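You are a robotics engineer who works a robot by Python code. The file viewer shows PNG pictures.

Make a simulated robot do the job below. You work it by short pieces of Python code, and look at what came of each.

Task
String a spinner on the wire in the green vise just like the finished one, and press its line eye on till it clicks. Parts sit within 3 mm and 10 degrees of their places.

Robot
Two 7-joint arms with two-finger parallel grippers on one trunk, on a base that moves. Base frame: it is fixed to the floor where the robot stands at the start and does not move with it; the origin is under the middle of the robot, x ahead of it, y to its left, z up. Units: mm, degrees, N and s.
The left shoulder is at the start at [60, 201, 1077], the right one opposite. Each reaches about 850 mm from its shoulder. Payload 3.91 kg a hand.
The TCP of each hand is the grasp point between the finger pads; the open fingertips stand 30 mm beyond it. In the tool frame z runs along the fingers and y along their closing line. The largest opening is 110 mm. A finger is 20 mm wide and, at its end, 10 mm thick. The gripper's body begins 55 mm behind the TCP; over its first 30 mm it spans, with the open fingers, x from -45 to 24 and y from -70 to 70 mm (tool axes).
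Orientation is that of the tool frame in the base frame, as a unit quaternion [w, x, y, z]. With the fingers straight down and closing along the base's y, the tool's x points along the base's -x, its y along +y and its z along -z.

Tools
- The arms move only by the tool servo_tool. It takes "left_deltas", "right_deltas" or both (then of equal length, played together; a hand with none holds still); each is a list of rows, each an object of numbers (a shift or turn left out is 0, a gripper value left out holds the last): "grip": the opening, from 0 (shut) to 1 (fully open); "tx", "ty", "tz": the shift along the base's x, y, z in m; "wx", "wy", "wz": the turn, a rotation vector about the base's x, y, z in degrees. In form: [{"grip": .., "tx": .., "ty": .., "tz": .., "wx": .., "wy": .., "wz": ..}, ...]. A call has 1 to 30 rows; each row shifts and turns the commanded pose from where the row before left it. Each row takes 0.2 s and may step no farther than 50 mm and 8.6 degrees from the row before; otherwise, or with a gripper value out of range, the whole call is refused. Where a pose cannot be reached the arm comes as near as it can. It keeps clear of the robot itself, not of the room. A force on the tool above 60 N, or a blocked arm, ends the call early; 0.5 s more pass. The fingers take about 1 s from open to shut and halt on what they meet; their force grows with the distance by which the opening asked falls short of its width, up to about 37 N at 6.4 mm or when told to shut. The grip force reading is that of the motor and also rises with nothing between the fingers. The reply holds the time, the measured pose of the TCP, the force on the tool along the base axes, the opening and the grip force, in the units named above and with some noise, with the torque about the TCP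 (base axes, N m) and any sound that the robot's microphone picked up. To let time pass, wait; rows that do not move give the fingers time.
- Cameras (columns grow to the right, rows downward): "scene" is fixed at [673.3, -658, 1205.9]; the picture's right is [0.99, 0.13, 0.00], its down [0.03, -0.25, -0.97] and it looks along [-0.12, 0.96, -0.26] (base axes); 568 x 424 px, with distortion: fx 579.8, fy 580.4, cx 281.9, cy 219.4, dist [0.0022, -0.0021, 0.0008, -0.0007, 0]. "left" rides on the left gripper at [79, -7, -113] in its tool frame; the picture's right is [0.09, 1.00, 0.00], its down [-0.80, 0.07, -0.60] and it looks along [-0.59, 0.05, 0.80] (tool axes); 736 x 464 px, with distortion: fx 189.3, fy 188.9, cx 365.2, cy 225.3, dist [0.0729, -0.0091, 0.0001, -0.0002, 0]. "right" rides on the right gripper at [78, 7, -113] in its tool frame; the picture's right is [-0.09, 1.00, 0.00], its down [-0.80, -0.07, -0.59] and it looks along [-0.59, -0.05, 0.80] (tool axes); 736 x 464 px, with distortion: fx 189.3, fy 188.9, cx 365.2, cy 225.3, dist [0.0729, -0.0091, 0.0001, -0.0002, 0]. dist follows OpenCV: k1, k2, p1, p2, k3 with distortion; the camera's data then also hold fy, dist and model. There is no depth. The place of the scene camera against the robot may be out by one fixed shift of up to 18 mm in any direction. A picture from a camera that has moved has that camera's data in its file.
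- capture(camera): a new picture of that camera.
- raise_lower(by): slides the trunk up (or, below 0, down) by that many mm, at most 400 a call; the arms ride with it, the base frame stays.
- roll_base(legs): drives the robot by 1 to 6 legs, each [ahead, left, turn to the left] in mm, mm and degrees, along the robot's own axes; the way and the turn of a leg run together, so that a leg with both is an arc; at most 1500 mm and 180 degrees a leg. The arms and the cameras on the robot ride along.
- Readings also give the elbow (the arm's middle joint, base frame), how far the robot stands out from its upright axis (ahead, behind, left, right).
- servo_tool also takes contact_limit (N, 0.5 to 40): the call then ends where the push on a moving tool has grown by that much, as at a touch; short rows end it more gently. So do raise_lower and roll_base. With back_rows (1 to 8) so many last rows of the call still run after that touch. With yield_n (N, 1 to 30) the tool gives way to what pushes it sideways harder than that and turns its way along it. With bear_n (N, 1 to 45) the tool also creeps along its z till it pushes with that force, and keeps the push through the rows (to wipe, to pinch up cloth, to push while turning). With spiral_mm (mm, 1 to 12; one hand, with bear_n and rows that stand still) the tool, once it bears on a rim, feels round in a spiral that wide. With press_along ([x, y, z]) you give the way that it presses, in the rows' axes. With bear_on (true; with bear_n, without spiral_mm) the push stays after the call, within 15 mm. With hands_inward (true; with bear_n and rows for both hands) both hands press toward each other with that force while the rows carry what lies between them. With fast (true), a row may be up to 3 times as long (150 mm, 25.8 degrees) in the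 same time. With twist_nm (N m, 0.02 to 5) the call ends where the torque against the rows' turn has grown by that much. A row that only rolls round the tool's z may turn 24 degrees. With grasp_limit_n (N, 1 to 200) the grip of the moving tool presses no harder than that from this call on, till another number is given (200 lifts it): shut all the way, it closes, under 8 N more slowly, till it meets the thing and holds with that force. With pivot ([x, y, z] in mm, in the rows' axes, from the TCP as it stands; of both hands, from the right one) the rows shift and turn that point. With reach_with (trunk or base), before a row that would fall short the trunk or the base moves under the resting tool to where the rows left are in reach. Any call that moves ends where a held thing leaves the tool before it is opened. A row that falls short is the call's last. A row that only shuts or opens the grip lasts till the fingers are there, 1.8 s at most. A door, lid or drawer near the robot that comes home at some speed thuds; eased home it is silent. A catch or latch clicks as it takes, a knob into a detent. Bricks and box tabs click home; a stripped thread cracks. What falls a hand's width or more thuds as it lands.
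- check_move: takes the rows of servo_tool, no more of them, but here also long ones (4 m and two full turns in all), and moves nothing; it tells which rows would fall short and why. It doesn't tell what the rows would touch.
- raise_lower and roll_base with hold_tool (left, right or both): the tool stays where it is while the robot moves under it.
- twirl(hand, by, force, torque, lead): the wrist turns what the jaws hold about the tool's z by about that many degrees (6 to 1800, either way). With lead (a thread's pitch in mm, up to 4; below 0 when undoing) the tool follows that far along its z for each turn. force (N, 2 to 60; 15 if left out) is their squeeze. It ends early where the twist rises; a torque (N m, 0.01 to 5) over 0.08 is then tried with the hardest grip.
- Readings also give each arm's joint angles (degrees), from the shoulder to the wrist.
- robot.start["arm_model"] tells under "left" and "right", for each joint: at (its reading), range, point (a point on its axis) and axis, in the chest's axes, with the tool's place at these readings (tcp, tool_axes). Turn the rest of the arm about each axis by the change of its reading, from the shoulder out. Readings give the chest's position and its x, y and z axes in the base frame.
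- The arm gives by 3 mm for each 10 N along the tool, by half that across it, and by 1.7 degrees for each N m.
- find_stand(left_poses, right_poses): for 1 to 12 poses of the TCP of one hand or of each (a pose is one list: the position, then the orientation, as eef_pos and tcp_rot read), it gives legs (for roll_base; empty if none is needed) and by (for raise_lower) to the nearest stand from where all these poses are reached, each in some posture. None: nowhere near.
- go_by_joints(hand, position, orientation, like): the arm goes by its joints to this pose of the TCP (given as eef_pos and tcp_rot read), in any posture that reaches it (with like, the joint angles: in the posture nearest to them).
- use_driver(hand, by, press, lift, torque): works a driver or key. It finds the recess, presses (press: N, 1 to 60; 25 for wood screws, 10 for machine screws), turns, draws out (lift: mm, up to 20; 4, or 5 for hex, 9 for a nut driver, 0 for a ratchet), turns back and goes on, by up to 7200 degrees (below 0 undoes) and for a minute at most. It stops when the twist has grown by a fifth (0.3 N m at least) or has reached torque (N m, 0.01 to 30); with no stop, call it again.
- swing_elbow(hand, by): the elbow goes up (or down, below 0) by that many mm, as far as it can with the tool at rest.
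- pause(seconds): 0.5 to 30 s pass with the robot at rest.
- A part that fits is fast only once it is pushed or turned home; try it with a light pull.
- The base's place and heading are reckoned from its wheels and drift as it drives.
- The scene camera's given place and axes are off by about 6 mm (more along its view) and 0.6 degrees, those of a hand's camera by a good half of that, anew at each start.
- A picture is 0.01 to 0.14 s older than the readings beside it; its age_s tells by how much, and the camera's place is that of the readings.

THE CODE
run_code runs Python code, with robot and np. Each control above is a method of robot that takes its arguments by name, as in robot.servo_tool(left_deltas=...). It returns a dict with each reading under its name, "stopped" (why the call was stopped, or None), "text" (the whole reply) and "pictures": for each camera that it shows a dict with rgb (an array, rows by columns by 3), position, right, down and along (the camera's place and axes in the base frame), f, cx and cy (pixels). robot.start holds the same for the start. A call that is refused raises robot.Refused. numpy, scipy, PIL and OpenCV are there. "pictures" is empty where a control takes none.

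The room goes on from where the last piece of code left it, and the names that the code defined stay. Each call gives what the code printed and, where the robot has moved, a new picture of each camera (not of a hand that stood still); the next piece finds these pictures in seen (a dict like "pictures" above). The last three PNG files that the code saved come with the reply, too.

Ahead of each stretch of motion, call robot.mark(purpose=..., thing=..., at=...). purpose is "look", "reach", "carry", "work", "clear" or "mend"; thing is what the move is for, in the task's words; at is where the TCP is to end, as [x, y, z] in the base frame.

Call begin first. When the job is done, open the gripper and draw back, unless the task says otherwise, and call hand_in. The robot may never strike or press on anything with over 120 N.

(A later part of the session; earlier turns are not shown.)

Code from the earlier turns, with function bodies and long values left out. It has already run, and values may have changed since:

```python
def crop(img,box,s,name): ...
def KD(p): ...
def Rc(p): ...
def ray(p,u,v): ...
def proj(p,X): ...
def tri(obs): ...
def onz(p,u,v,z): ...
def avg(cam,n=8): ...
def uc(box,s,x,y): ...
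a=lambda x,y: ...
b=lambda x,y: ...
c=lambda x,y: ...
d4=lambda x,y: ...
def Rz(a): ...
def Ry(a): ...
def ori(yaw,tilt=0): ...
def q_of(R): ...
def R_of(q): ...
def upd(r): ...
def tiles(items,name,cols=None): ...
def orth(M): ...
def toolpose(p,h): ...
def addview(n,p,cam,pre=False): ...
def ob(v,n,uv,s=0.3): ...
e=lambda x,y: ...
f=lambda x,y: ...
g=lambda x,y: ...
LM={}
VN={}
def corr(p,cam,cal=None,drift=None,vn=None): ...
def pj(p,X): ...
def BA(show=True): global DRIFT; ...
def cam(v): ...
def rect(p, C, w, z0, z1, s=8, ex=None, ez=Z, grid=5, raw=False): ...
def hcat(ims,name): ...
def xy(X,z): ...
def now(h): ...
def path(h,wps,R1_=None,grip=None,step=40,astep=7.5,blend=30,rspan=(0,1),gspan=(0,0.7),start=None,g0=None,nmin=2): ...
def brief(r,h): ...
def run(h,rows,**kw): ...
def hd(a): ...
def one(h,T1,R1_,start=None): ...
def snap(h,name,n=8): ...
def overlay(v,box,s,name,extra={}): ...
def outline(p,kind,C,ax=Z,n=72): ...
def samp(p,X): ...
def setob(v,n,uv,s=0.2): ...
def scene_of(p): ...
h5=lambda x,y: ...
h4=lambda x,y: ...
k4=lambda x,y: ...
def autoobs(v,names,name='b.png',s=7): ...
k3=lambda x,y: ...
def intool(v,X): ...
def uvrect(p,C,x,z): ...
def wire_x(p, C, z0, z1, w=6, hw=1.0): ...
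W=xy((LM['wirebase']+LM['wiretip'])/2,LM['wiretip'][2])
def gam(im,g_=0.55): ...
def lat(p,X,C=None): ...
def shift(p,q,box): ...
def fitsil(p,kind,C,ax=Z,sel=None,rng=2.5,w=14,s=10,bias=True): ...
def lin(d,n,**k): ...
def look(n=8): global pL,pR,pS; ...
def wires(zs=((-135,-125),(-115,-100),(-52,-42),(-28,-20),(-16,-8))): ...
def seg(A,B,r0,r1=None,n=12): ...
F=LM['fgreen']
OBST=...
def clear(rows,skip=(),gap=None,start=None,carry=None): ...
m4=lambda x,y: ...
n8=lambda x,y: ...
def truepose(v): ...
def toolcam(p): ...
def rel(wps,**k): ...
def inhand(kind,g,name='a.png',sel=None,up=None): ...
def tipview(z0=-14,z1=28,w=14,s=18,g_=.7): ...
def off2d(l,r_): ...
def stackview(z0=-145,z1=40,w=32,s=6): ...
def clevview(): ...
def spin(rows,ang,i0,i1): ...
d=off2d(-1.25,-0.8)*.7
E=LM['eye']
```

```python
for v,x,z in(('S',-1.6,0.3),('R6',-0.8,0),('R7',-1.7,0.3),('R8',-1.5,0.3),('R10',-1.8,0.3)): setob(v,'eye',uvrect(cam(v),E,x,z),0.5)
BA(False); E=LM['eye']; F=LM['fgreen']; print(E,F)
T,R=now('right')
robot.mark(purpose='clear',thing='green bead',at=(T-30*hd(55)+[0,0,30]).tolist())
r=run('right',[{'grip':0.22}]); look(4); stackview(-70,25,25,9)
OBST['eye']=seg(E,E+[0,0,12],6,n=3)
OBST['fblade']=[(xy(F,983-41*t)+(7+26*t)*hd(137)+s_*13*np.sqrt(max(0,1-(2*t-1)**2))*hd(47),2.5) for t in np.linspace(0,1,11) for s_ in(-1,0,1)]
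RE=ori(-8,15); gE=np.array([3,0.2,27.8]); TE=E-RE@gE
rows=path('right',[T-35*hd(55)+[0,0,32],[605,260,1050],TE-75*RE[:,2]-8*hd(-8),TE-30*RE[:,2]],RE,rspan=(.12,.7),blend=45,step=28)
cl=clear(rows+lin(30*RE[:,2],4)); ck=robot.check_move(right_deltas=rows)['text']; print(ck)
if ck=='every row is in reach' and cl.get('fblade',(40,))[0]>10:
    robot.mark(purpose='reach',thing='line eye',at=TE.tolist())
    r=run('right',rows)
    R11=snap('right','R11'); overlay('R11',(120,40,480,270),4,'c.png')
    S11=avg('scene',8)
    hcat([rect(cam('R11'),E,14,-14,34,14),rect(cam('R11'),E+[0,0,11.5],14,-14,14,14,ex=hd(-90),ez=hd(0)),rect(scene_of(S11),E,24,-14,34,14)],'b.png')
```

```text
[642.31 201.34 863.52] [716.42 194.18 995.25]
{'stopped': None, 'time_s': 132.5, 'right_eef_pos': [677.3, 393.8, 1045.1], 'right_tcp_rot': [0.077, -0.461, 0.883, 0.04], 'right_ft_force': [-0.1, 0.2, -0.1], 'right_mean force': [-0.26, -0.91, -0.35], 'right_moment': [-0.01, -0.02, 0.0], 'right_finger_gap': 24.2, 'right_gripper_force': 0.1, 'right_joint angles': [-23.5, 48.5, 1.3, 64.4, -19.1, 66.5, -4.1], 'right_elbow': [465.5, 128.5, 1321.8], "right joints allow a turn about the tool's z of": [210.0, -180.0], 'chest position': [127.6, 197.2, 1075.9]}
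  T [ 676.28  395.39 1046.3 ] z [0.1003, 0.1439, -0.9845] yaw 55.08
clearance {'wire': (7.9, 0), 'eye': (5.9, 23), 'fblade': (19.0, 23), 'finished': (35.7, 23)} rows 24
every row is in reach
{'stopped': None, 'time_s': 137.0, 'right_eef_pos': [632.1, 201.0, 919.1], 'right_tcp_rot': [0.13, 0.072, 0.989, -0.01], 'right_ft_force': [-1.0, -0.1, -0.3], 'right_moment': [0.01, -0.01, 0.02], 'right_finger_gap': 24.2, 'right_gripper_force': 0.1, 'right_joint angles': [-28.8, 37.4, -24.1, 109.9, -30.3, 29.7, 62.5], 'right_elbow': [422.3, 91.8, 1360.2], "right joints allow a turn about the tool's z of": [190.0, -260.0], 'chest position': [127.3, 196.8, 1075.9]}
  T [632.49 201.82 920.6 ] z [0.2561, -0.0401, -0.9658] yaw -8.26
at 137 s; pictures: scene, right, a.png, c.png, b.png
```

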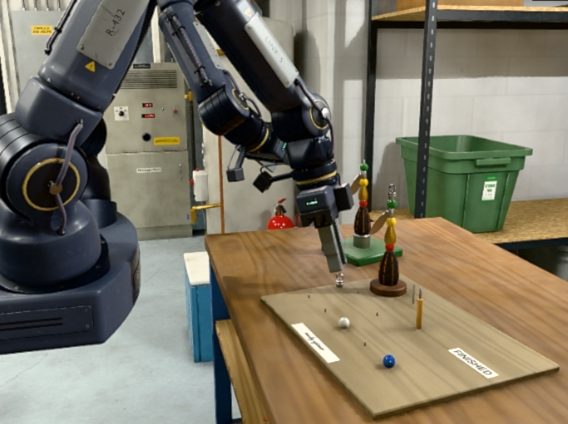

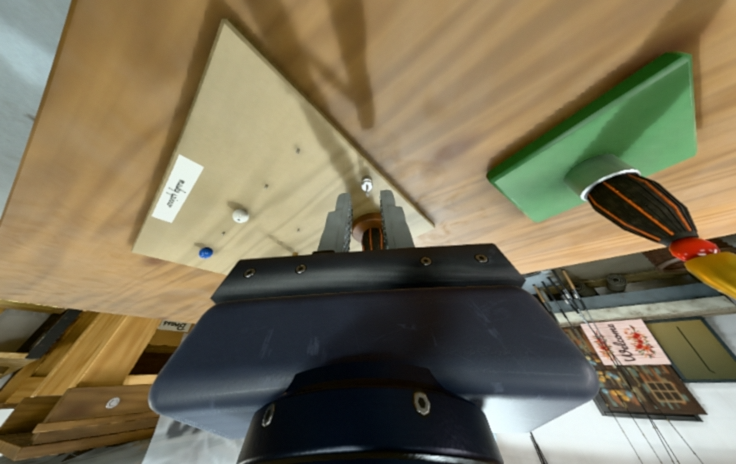

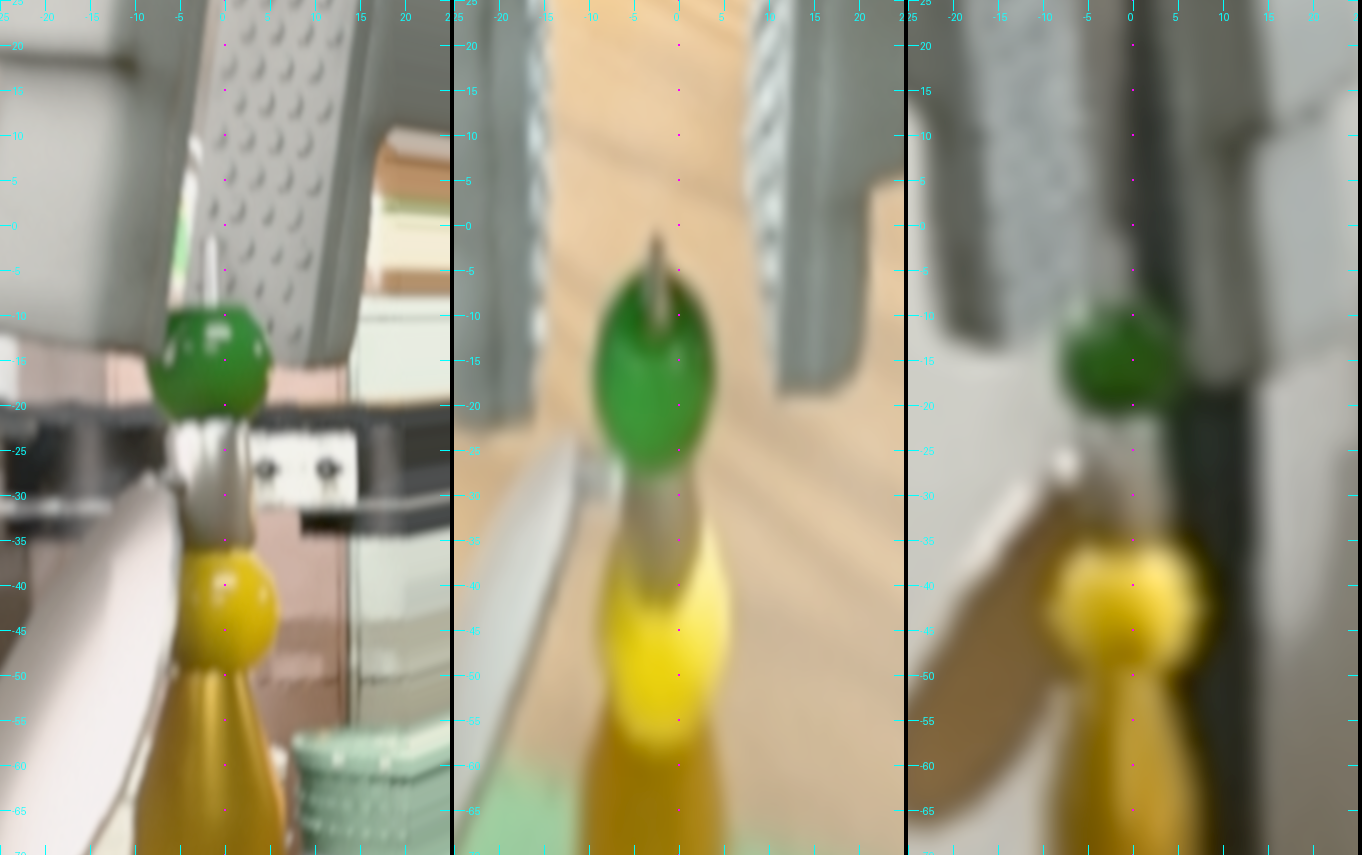

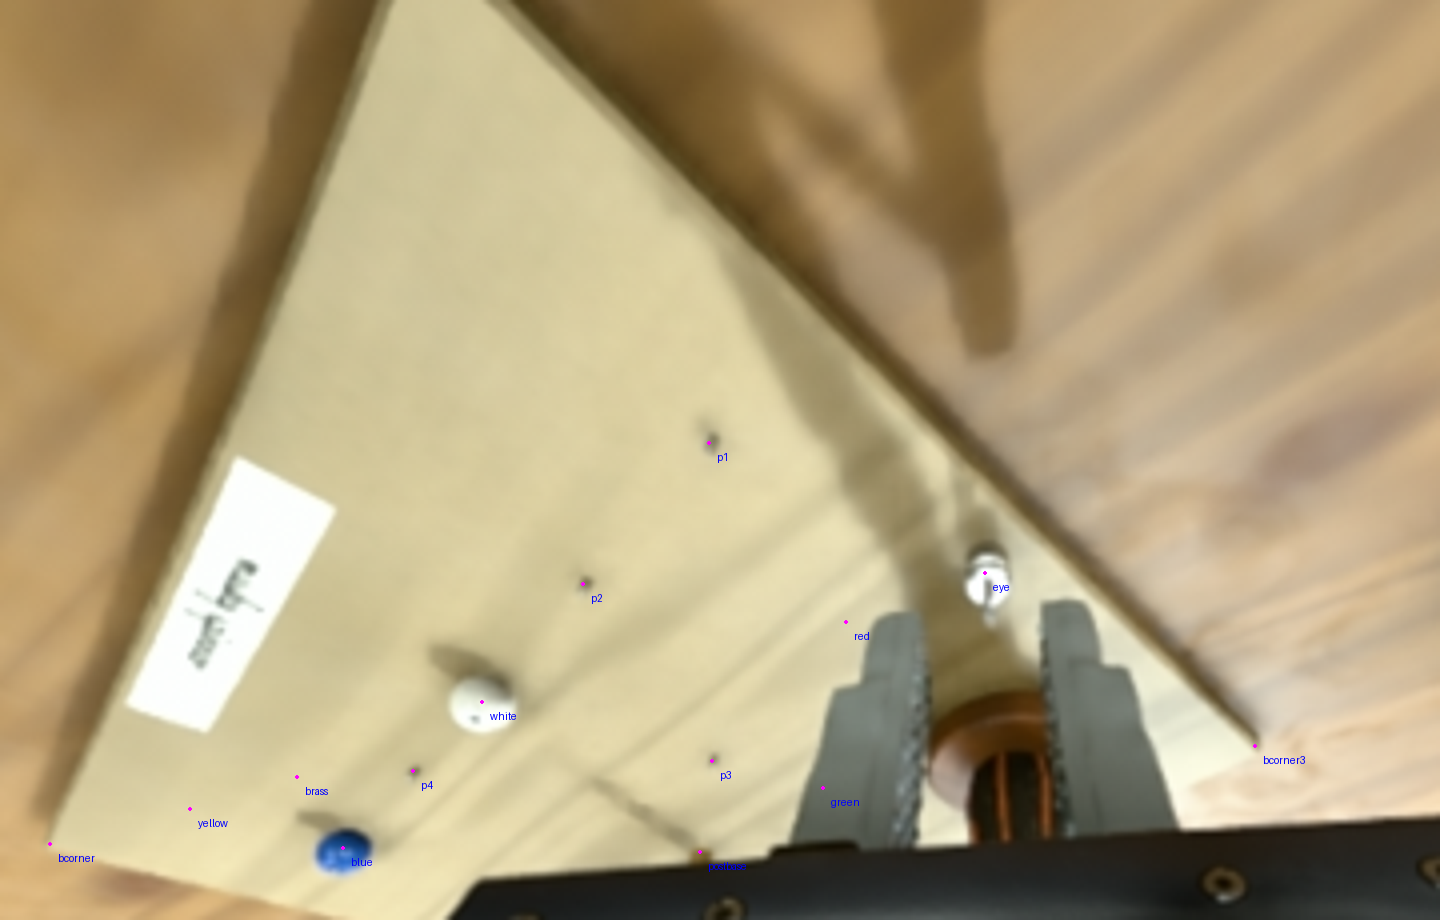

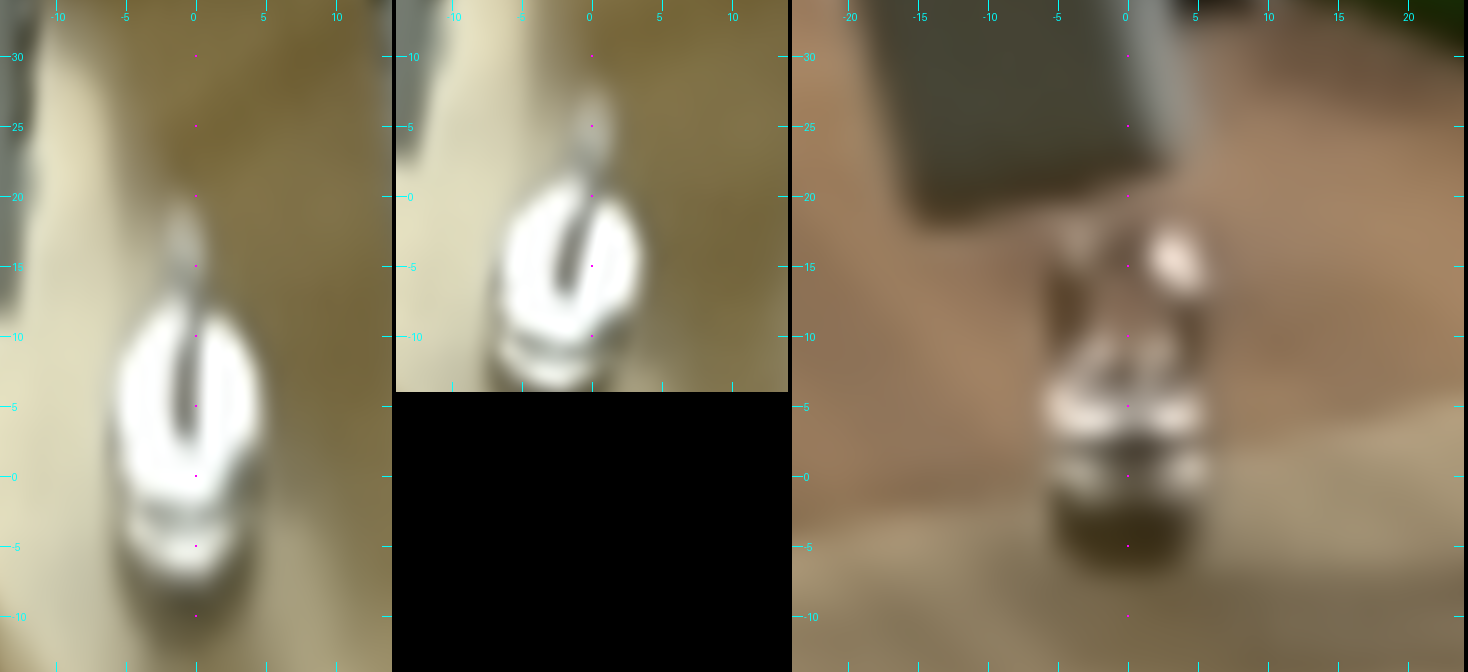

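```python
o4=lambda x,y:uc((120,40),4,x,y)
for k,xy_ in dict(p1=(711,442),p2=(585,584),p3=(713,761),p4=(415,772)).items(): setob('R11',k,o4(*xy_),0.5)
setob('R11','eye',uvrect(cam('R11'),E,-0.65,-0.5),0.3); autoobs('R11',['white','blue'],'c.png'); BA(False); E=LM['eye']
T,R=truepose('R11'); print(VN['R11'],T,R.T@(E-T)); d=E-R@gE-T; print(d); d[2]=max(d[2],-29)
r=run('right',rel([[d[0]*.6,d[1]*.8,d[2]*.5],d],step=4.5,blend=6,grip=0.18),contact_limit=3)
def eyeview(name='a.png'):
    p=avg('right',8); T,R=toolpose(p,'right')
    hcat([gam(rect(corr(p,'right'),T+R@gE,22,-16,26,14),.7),gam(rect(corr(avg('scene',8),'scene'),E,24,-16,26,14),.7)],name)
eyeview()
```

```text
R11 white [0.64 0.4  0.1 ] [240.65 215.31] 0.16
R11 blue [0.68 0.1  0.67] [205.54 252.22] -0.55
[-0.01 -0.38 -0.06  0.03  0.02 -0.06] [632.43 201.4  920.5 ] [ 5.48  1.78 57.81]
[  5.54   0.72 -29.63]
{'stopped': None, 'time_s': 139.6, 'right_eef_pos': [637.0, 199.8, 891.3], 'right_tcp_rot': [0.13, 0.072, 0.989, -0.009], 'right_ft_force': [0.5, -1.3, 1.9], 'right_moment': [0.02, -0.02, 0.02], 'right_finger_gap': 21.1, 'right_gripper_force': 0.1, 'right_joint angles': [-27.3, 42.0, -24.8, 109.7, -30.7, 24.8, 63.4], 'right_elbow': [435.7, 112.2, 1350.3], "right joints allow a turn about the tool's z of": [180.0, -260.0], 'chest position': [127.4, 196.9, 1076.0]}
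  T [635.47 198.95 889.27] z [0.2559, -0.0393, -0.9659] yaw -8.29
at 140 s; pictures: scene, right, c.png, a.png
```

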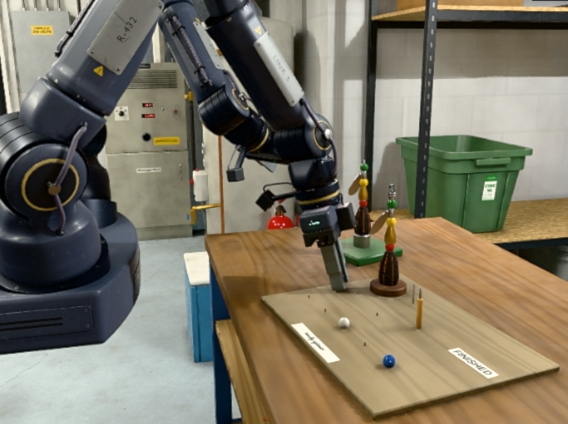

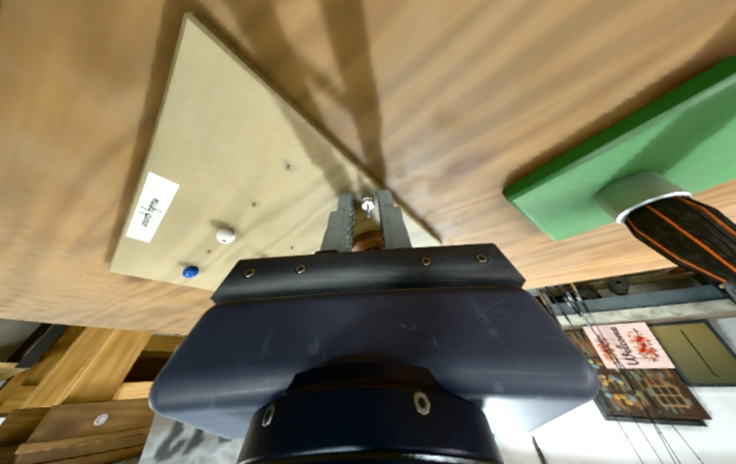

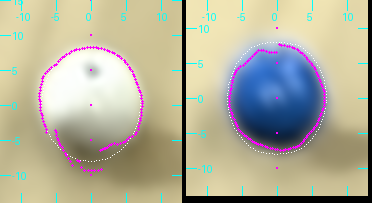

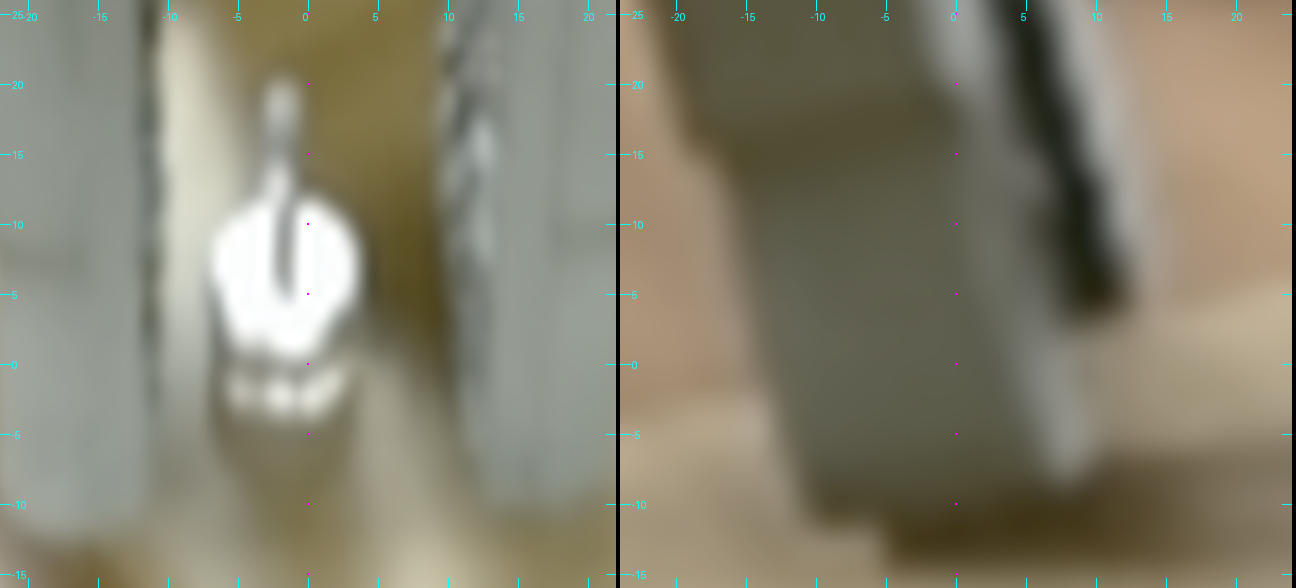

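```python
T0,R=now('right')
r=run('right',lin(1.3*R[:,1]+[0,0,.5],2)+[{'grip':0.0}],grasp_limit_n=14); eyeview()
T,R=now('right'); T=(T+np.array(r['right_eef_pos']))/2
RW=ori(-36,15); WR=np.array([677.0,393.3,W[2]]); gEb=np.array([2.5,0.2,27.5])
TW=WR+[0,0,5.8+9]-RW@gEb
rows=path('right',[T+[0,0,25],T+[-30,10,110],[635,320,1085],xy(TW,1085)+[-7,-12,0],TW],RW,rspan=(.35,.9),blend=45,step=30,start=(T,R))
cl=clear(rows,skip=('eye',),carry=((-5,-7,10),(11,7,35))); print(robot.check_move(right_deltas=rows+lin([0,0,-30],1))['text'])
```

```text
{'stopped': None, 'time_s': 141.3, 'right_eef_pos': [636.4, 202.2, 890.7], 'right_tcp_rot': [0.13, 0.072, 0.989, -0.01], 'right_ft_force': [1.0, -0.2, 2.3], 'right_moment': [-0.03, 0.04, -0.01], 'right_finger_gap': 10.2, 'right_gripper_force': 20.2, 'right_joint angles': [-27.6, 42.1, -24.8, 109.5, -30.6, 25.0, 63.5], 'right_elbow': [437.2, 111.7, 1350.2], "right joints allow a turn about the tool's z of": [180.0, -260.0], 'chest position': [127.3, 196.9, 1076.0]}
  T [636.02 201.36 890.79] z [0.2553, -0.0387, -0.9661] yaw -8.26
clearance {'finished': (36.3, 0), 'fblade': (20.9, 0), 'wire': (5.5, 14)} rows 15
every row is in reach
at 141 s; pictures: scene, right, a.png
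```

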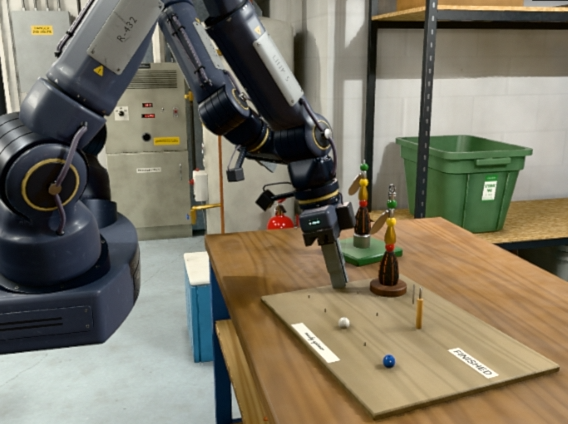

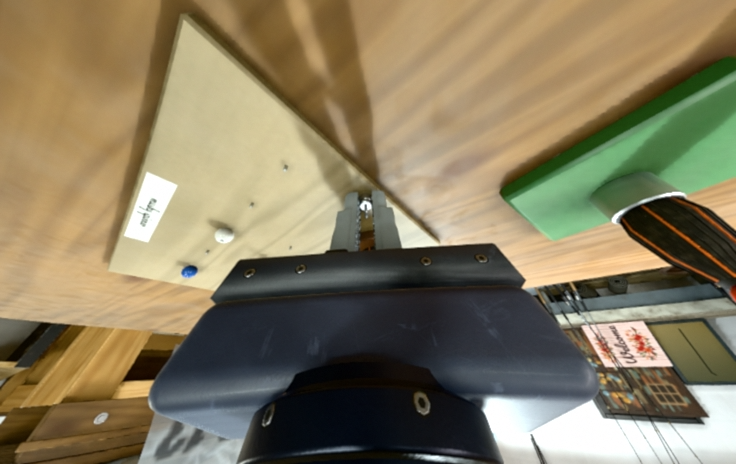

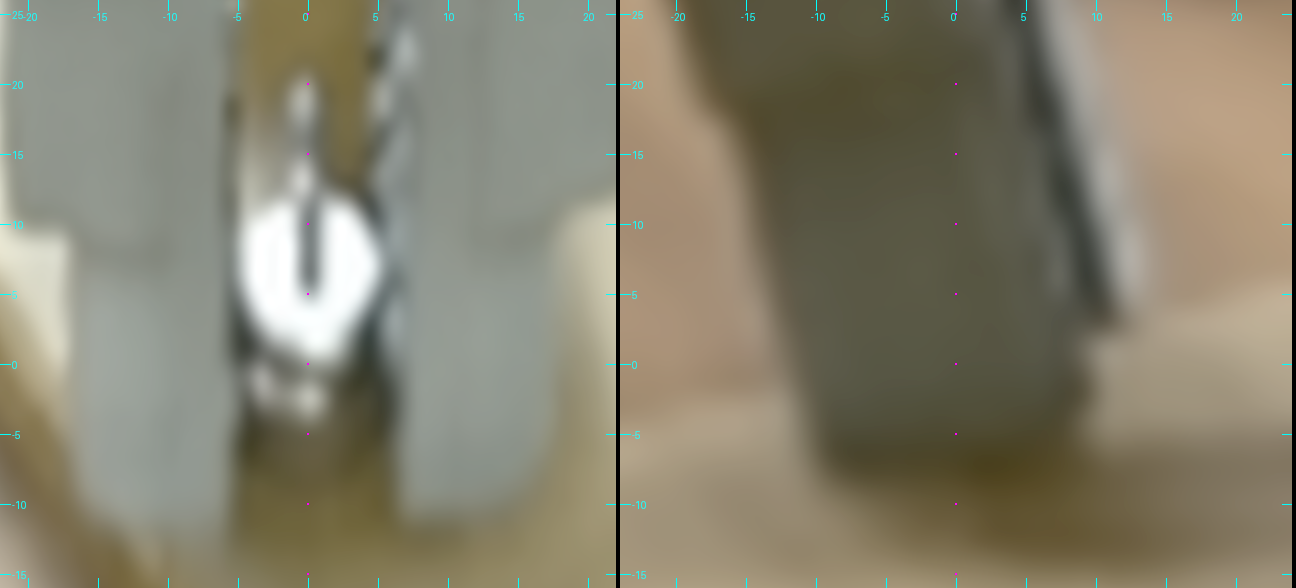

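```python
gEb=np.array([1.7,0.2,27.3]); TW=WR+[0,0,5.8+9]-RW@gEb
rows=path('right',[T+[0,0,25],T+[-30,10,110],[635,320,1085],xy(TW,1085)+[-7,-12,0],TW],RW,rspan=(.35,.9),blend=45,step=28,start=(T,R))
robot.mark(purpose='carry',thing='line eye',at=(TW-[0,0,12]).tolist())
r=run('right',rows,grasp_limit_n=200); look(); tipview(-20,34,14,17,.65)
```

```text
{'stopped': None, 'time_s': 144.8, 'right_eef_pos': [673.2, 396.5, 1070.5], 'right_tcp_rot': [0.123, 0.306, 0.943, -0.042], 'right_ft_force': [0.6, 0.0, 0.9], 'right_moment': [0.0, -0.01, -0.01], 'right_finger_gap': 10.2, 'right_gripper_force': 35.2, 'right_joint angles': [-40.5, 56.1, -22.4, 53.6, -14.7, 79.9, 84.9], 'right_elbow': [415.8, 202.1, 1317.9], "right joints allow a turn about the tool's z of": [110.0, -270.0], 'chest position': [127.5, 197.5, 1075.9]}
  T [ 672.63  397.26 1070.49] z [0.209, -0.1548, -0.9656] yaw -36.01
at 145 s; pictures: scene, right, a.png
```

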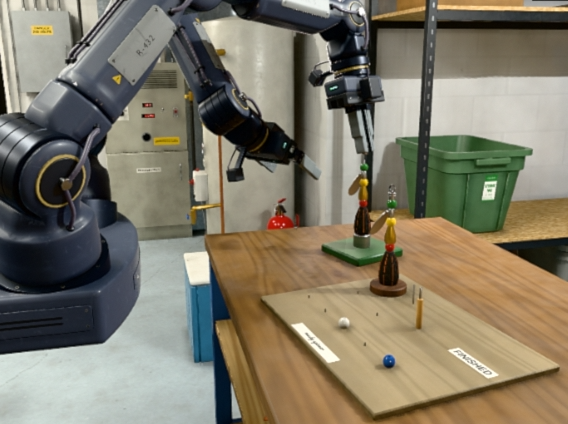

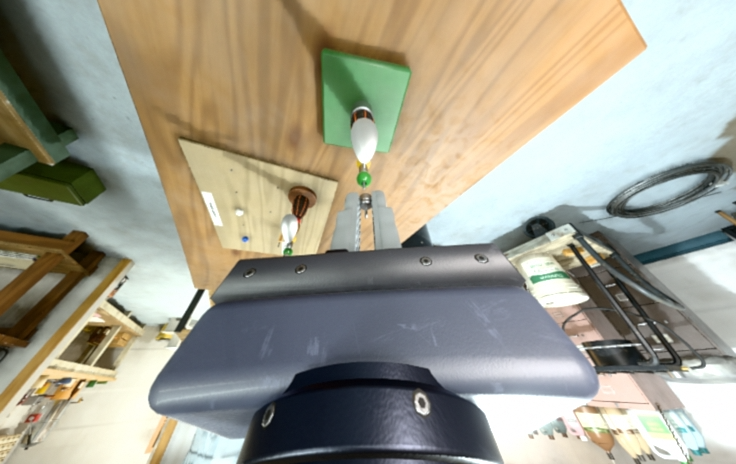

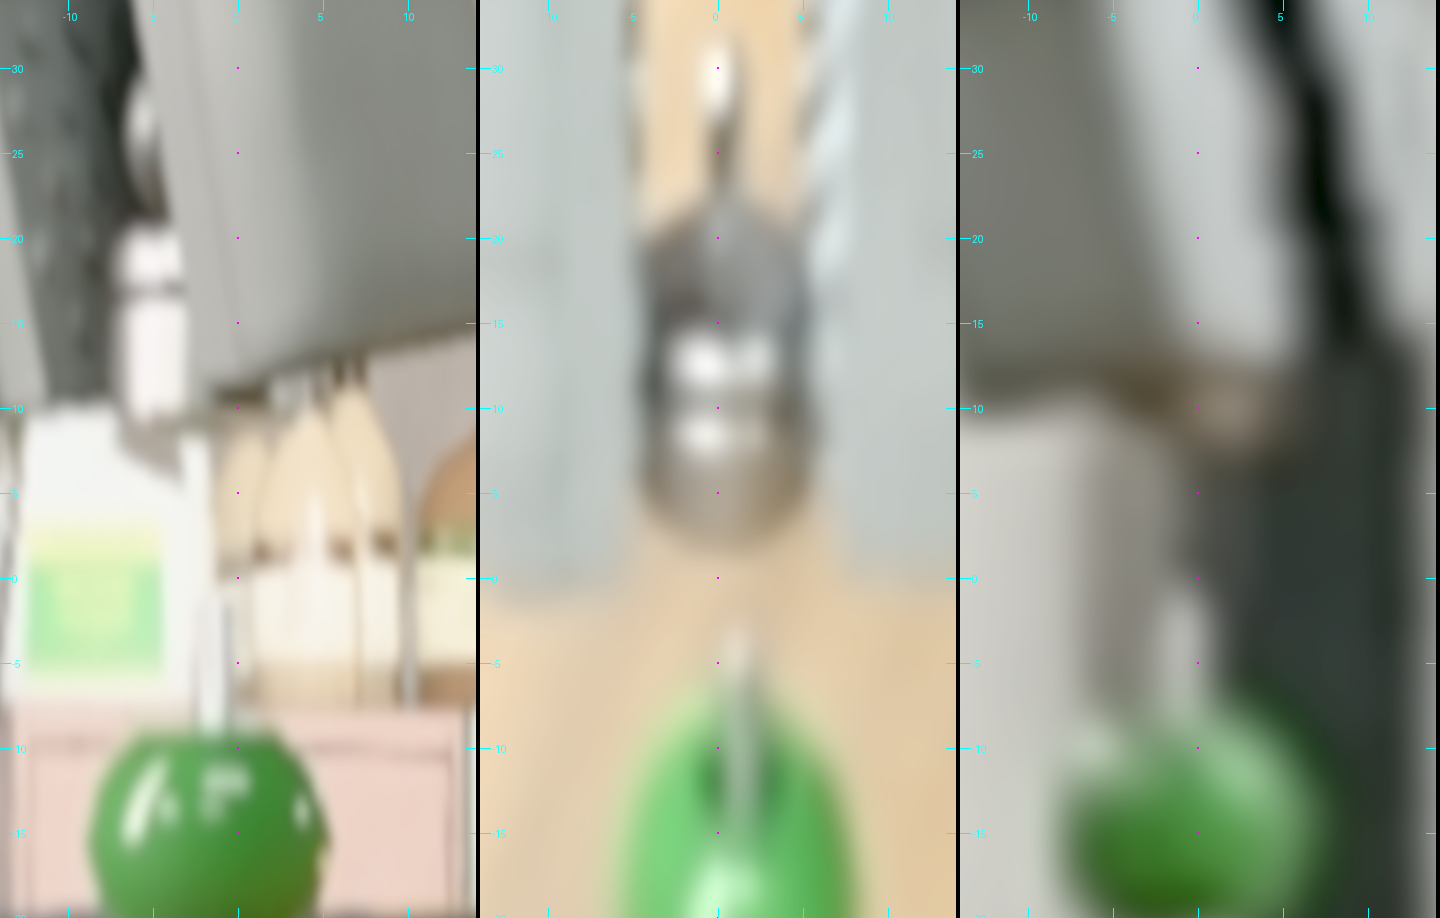

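```python
d=off2d(0.2,1.05)*.8; print(d)
r=run('right',lin([d[0],d[1],-7.3],3),contact_limit=4); look(); tipview(-16,22,12,20,.65)
```

```text
[-1.07 -0.22]
{'stopped': None, 'time_s': 145.8, 'right_eef_pos': [671.8, 397.0, 1064.3], 'right_tcp_rot': [0.124, 0.306, 0.943, -0.041], 'right_ft_force': [-0.1, 0.6, -0.2], 'right_moment': [-0.01, -0.01, 0.02], 'right_finger_gap': 10.2, 'right_gripper_force': 35.1, 'right_joint angles': [-40.6, 56.2, -22.4, 54.7, -14.7, 78.7, 85.3], 'right_elbow': [414.8, 203.9, 1317.6], "right joints allow a turn about the tool's z of": [110.0, -270.0], 'chest position': [127.5, 197.5, 1075.9]}
  T [ 671.4   396.69 1064.14] z [0.2097, -0.1546, -0.9655] yaw -36.00
at 146 s; pictures: scene, right, a.png
```

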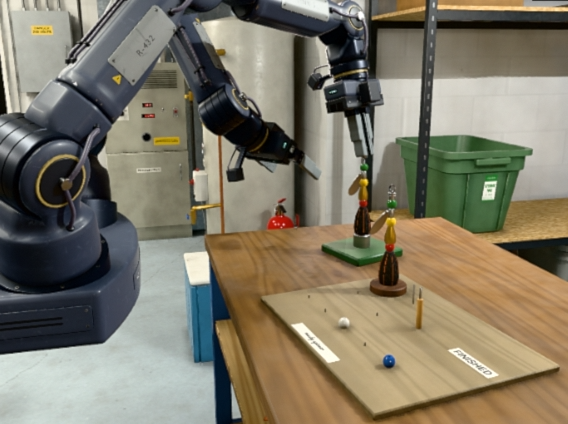

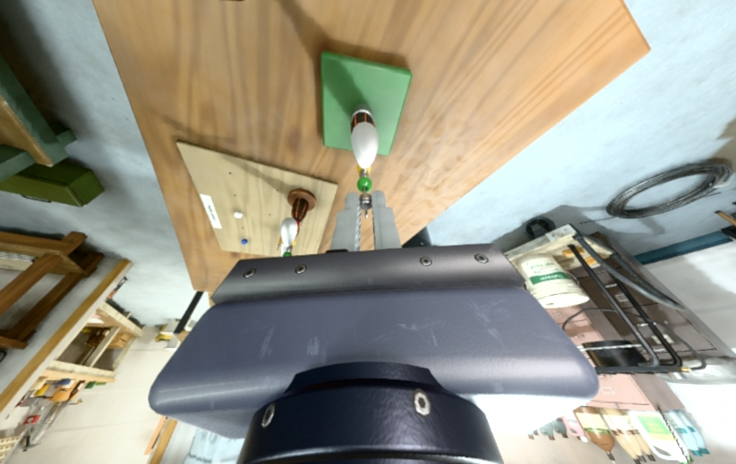

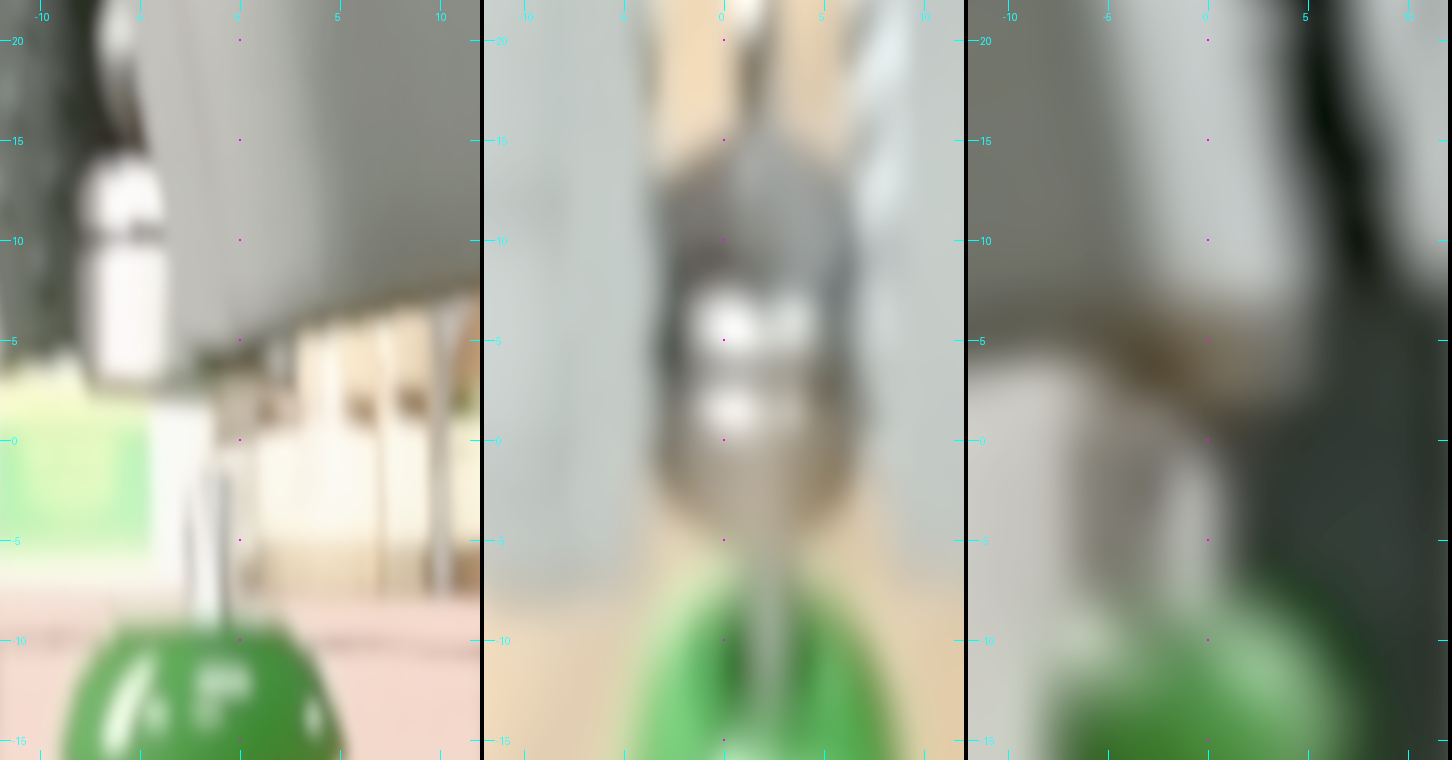

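```python
d=off2d(0.9,0.65)*.75; print(d)
r=run('right',lin([d[0],d[1],-1.8],2),contact_limit=3); look(); tipview(-16,22,12,20,.65)
```

```text
[ 0.07 -0.67]
{'stopped': None, 'time_s': 146.5, 'right_eef_pos': [673.0, 397.1, 1063.4], 'right_tcp_rot': [0.124, 0.306, 0.943, -0.041], 'right_ft_force': [-0.4, 0.5, 0.5], 'right_moment': [0.03, 0.02, -0.02], 'right_finger_gap': 10.2, 'right_gripper_force': 34.8, 'right_joint angles': [-40.5, 56.2, -22.4, 54.8, -14.7, 78.6, 85.3], 'right_elbow': [416.1, 202.1, 1316.2], "right joints allow a turn about the tool's z of": [110.0, -270.0], 'chest position': [127.5, 197.5, 1075.9]}
  T [ 671.86  396.55 1062.62] z [0.2092, -0.1563, -0.9653] yaw -35.89
at 147 s; pictures: scene, a.png
```

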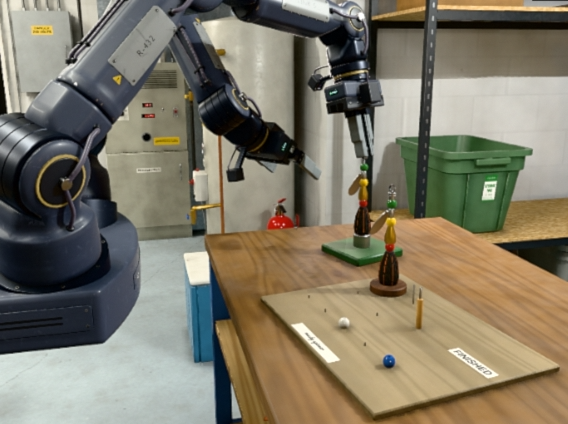

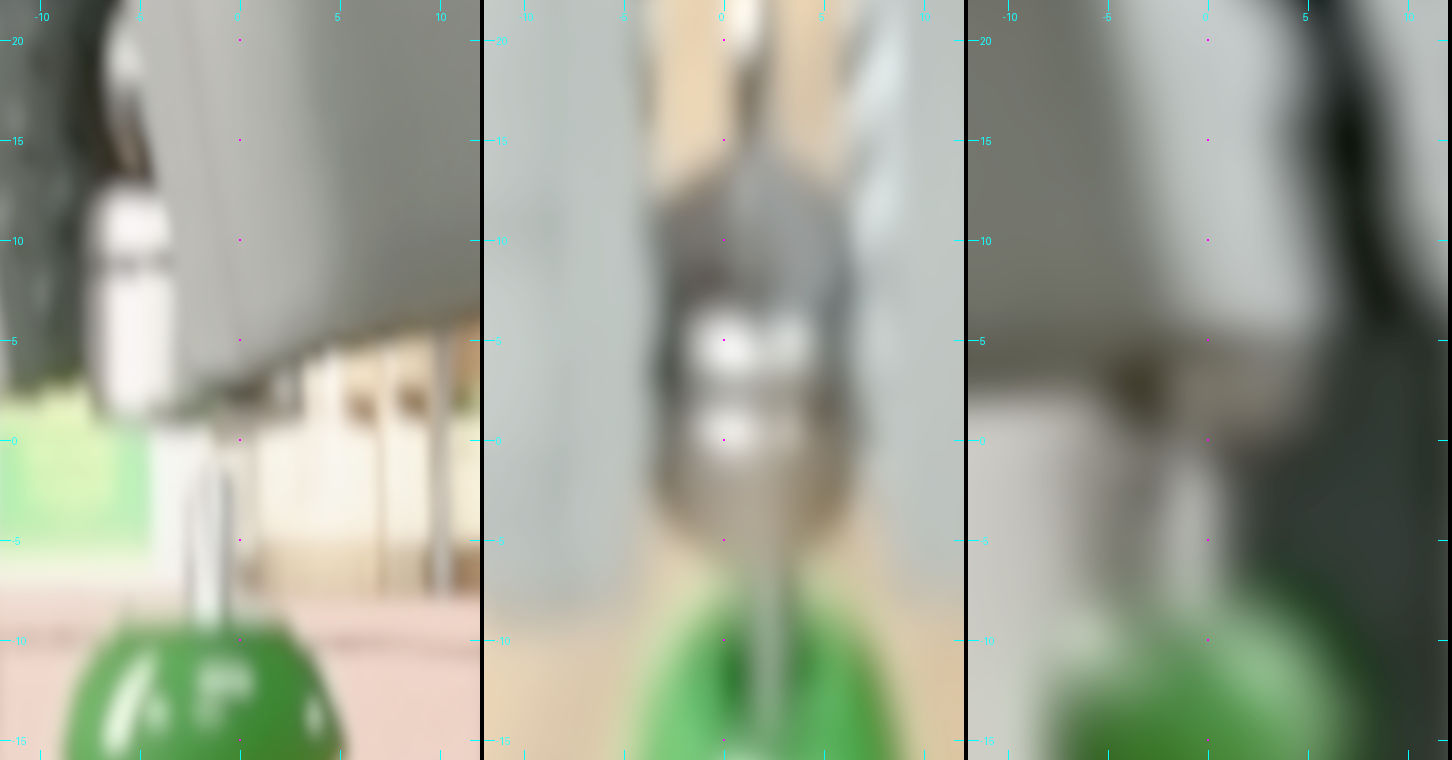

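```python
r=run('right',lin([-0.4,-0.55,-0.5],2)+lin([0,0,-9.5],10),contact_limit=5); print(r['text'][-400:]); look(); tipview(-22,16,12,20,.65)
```

```text
{'stopped': None, 'time_s': 149.3, 'right_eef_pos': [671.9, 396.6, 1054.2], 'right_tcp_rot': [0.125, 0.306, 0.943, -0.04], 'right_ft_force': [3.2, 0.8, 1.7], 'right_moment': [0.03, -0.05, 0.04], 'right_finger_gap': 10.2, 'right_gripper_force': 34.6, 'right_joint angles': [-40.5, 56.3, -22.5, 56.4, -14.8, 76.8, 85.7], 'right_elbow': [416.2, 205.9, 1312.3], "right joints allow a turn about the tool's z of": [110.0, -270.0], 'chest position': [127.7, 197.5, 1076.0], 'heard': 'snap'}
  T [ 671.77  396.02 1054.3 ] z [0.2142, -0.1529, -0.9648] yaw -35.93
2.5, 56.4, -14.8, 76.8, 85.7]
right_elbow: [416.2, 205.9, 1312.3]
right joints allow a turn about the tool's z of: [110.0, -270.0]
trunk travel left (down, up): [-520.0, 70.0]
robot x, y, heading: [123.8, 194.1, 20.5]
stands out: [633.0, 287.0, 296.0, 298.0]
chest position: [127.7, 197.5, 1076.0]
chest axes: [[0.9364, 0.3509, -0.0024], [-0.3509, 0.9364, -0.0004], [0.0021, 0.0012, 1.0]]
heard: snap
at 149 s; pictures: scene, right, a.png
```

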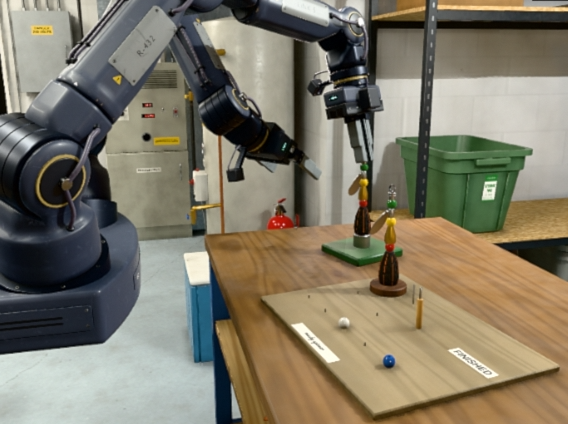

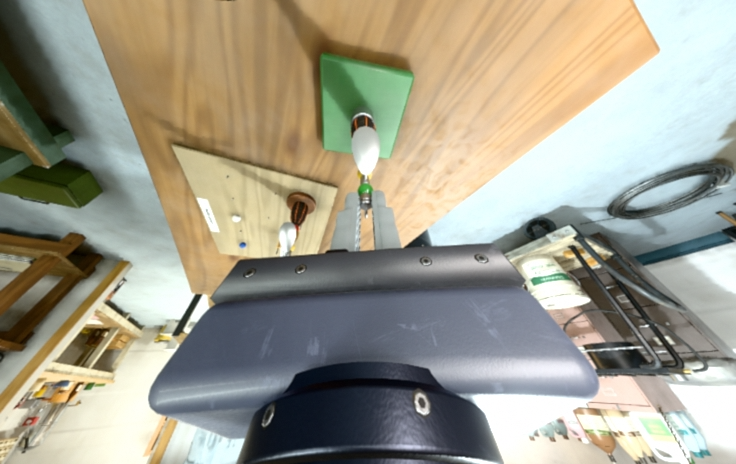

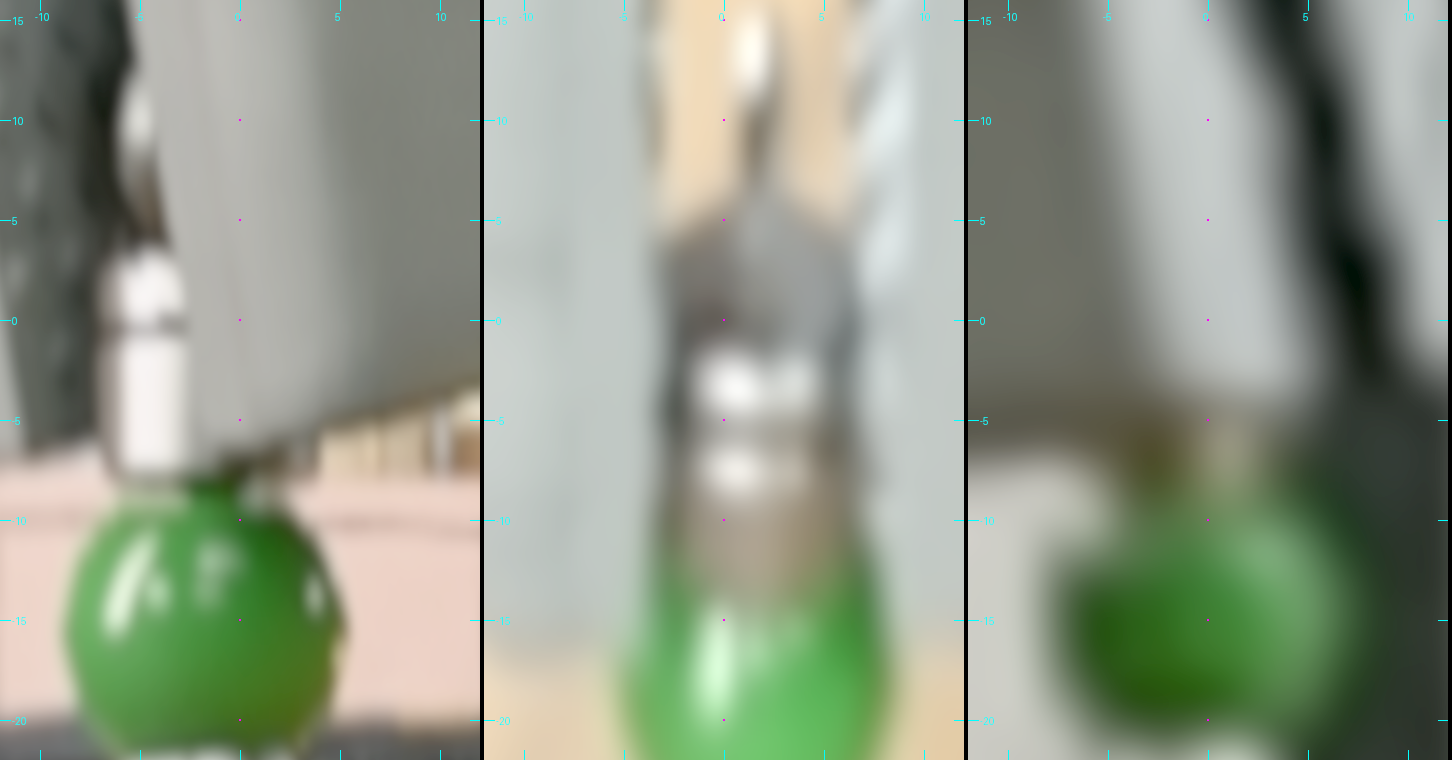

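```python
T,R=now('right')
robot.mark(purpose='work',thing='line eye',at=(T-[0,0,1]).tolist())
r=run('right',lin([0.4,0.1,-2.4],4)+[{'tz':0.0}]*2,contact_limit=12); look(); tipview(-22,16,12,20,.65)
```

```text
{'stopped': None, 'time_s': 150.7, 'right_eef_pos': [671.9, 396.6, 1054.1], 'right_tcp_rot': [0.125, 0.306, 0.943, -0.041], 'right_ft_force': [0.2, 0.1, 5.3], 'right_mean force': [0.75, 0.36, 5.56], 'right_moment': [-0.06, 0.04, -0.01], 'right_finger_gap': 10.2, 'right_gripper_force': 35.5, 'right_joint angles': [-40.4, 56.5, -22.5, 56.1, -14.7, 77.0, 85.6], 'right_elbow': [417.5, 202.9, 1313.1], "right joints allow a turn about the tool's z of": [110.0, -270.0], 'chest position': [127.7, 196.2, 1076.2]}
  T [ 671.76  396.03 1054.26] z [0.2128, -0.154, -0.9649] yaw -35.92
at 151 s; pictures: scene, a.png
```

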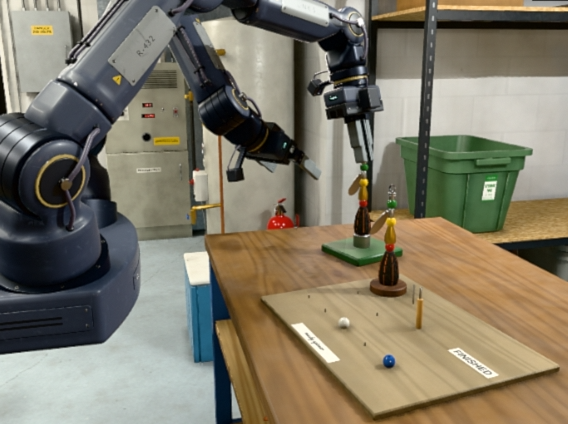

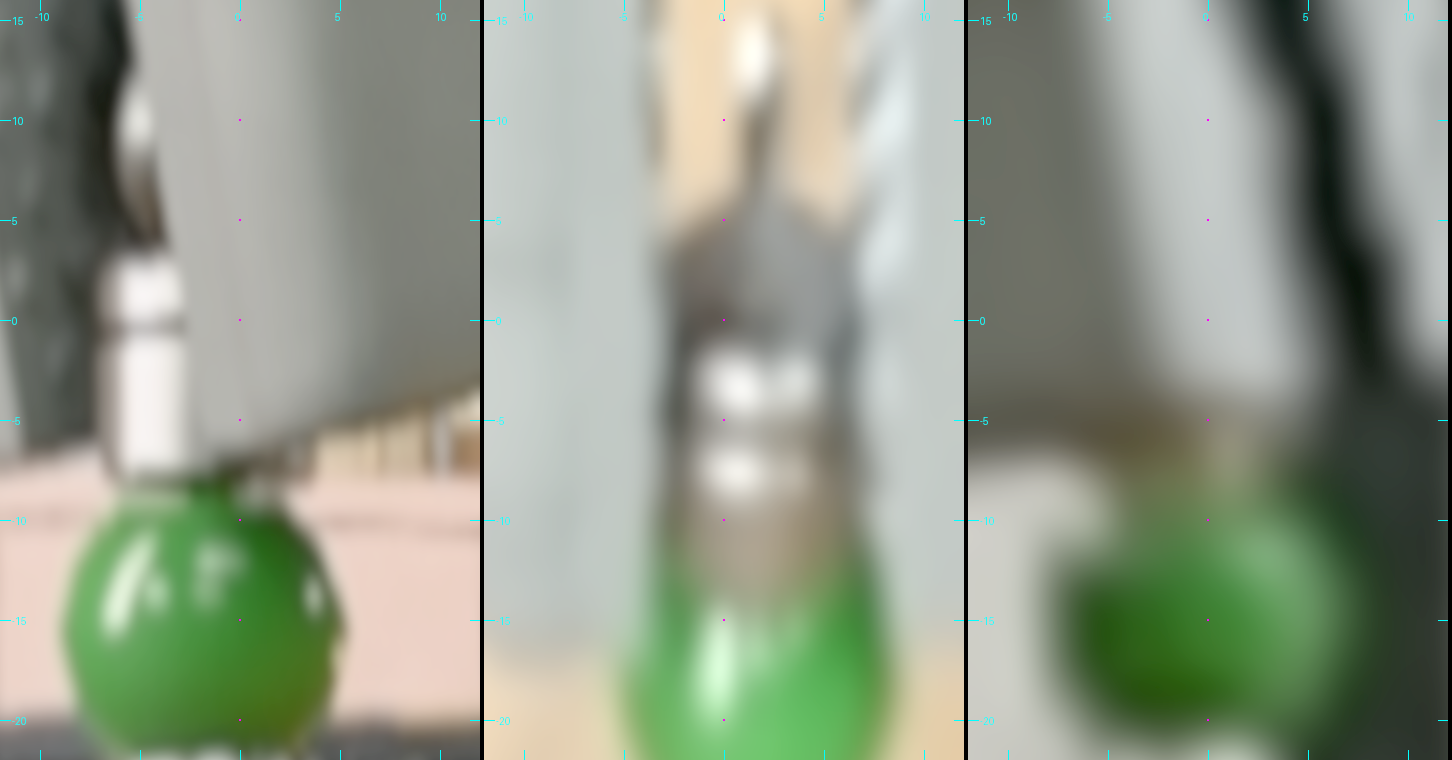

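```python
r=run('right',lin([0,0,4.6],5)+[{'tz':0.0}]*3,contact_limit=11); look(); tipview(-22,16,12,20,.65)
```

```text
{'stopped': None, 'time_s': 152.5, 'right_eef_pos': [672.1, 396.6, 1054.1], 'right_tcp_rot': [0.123, 0.305, 0.943, -0.042], 'right_ft_force': [0.7, 1.3, -3.5], 'right_mean force': [-0.12, 1.22, -3.52], 'right_moment': [0.03, 0.04, 0.0], 'right_finger_gap': 10.2, 'right_gripper_force': 35.0, 'right_joint angles': [-40.4, 56.4, -22.4, 56.1, -14.6, 77.2, 85.5], 'right_elbow': [417.5, 202.6, 1315.5], "right joints allow a turn about the tool's z of": [110.0, -270.0], 'chest position': [129.4, 198.0, 1074.9]}
  T [ 672.68  396.29 1054.23] z [0.2082, -0.1548, -0.9658] yaw -35.99
at 153 s; pictures: scene, a.png
```

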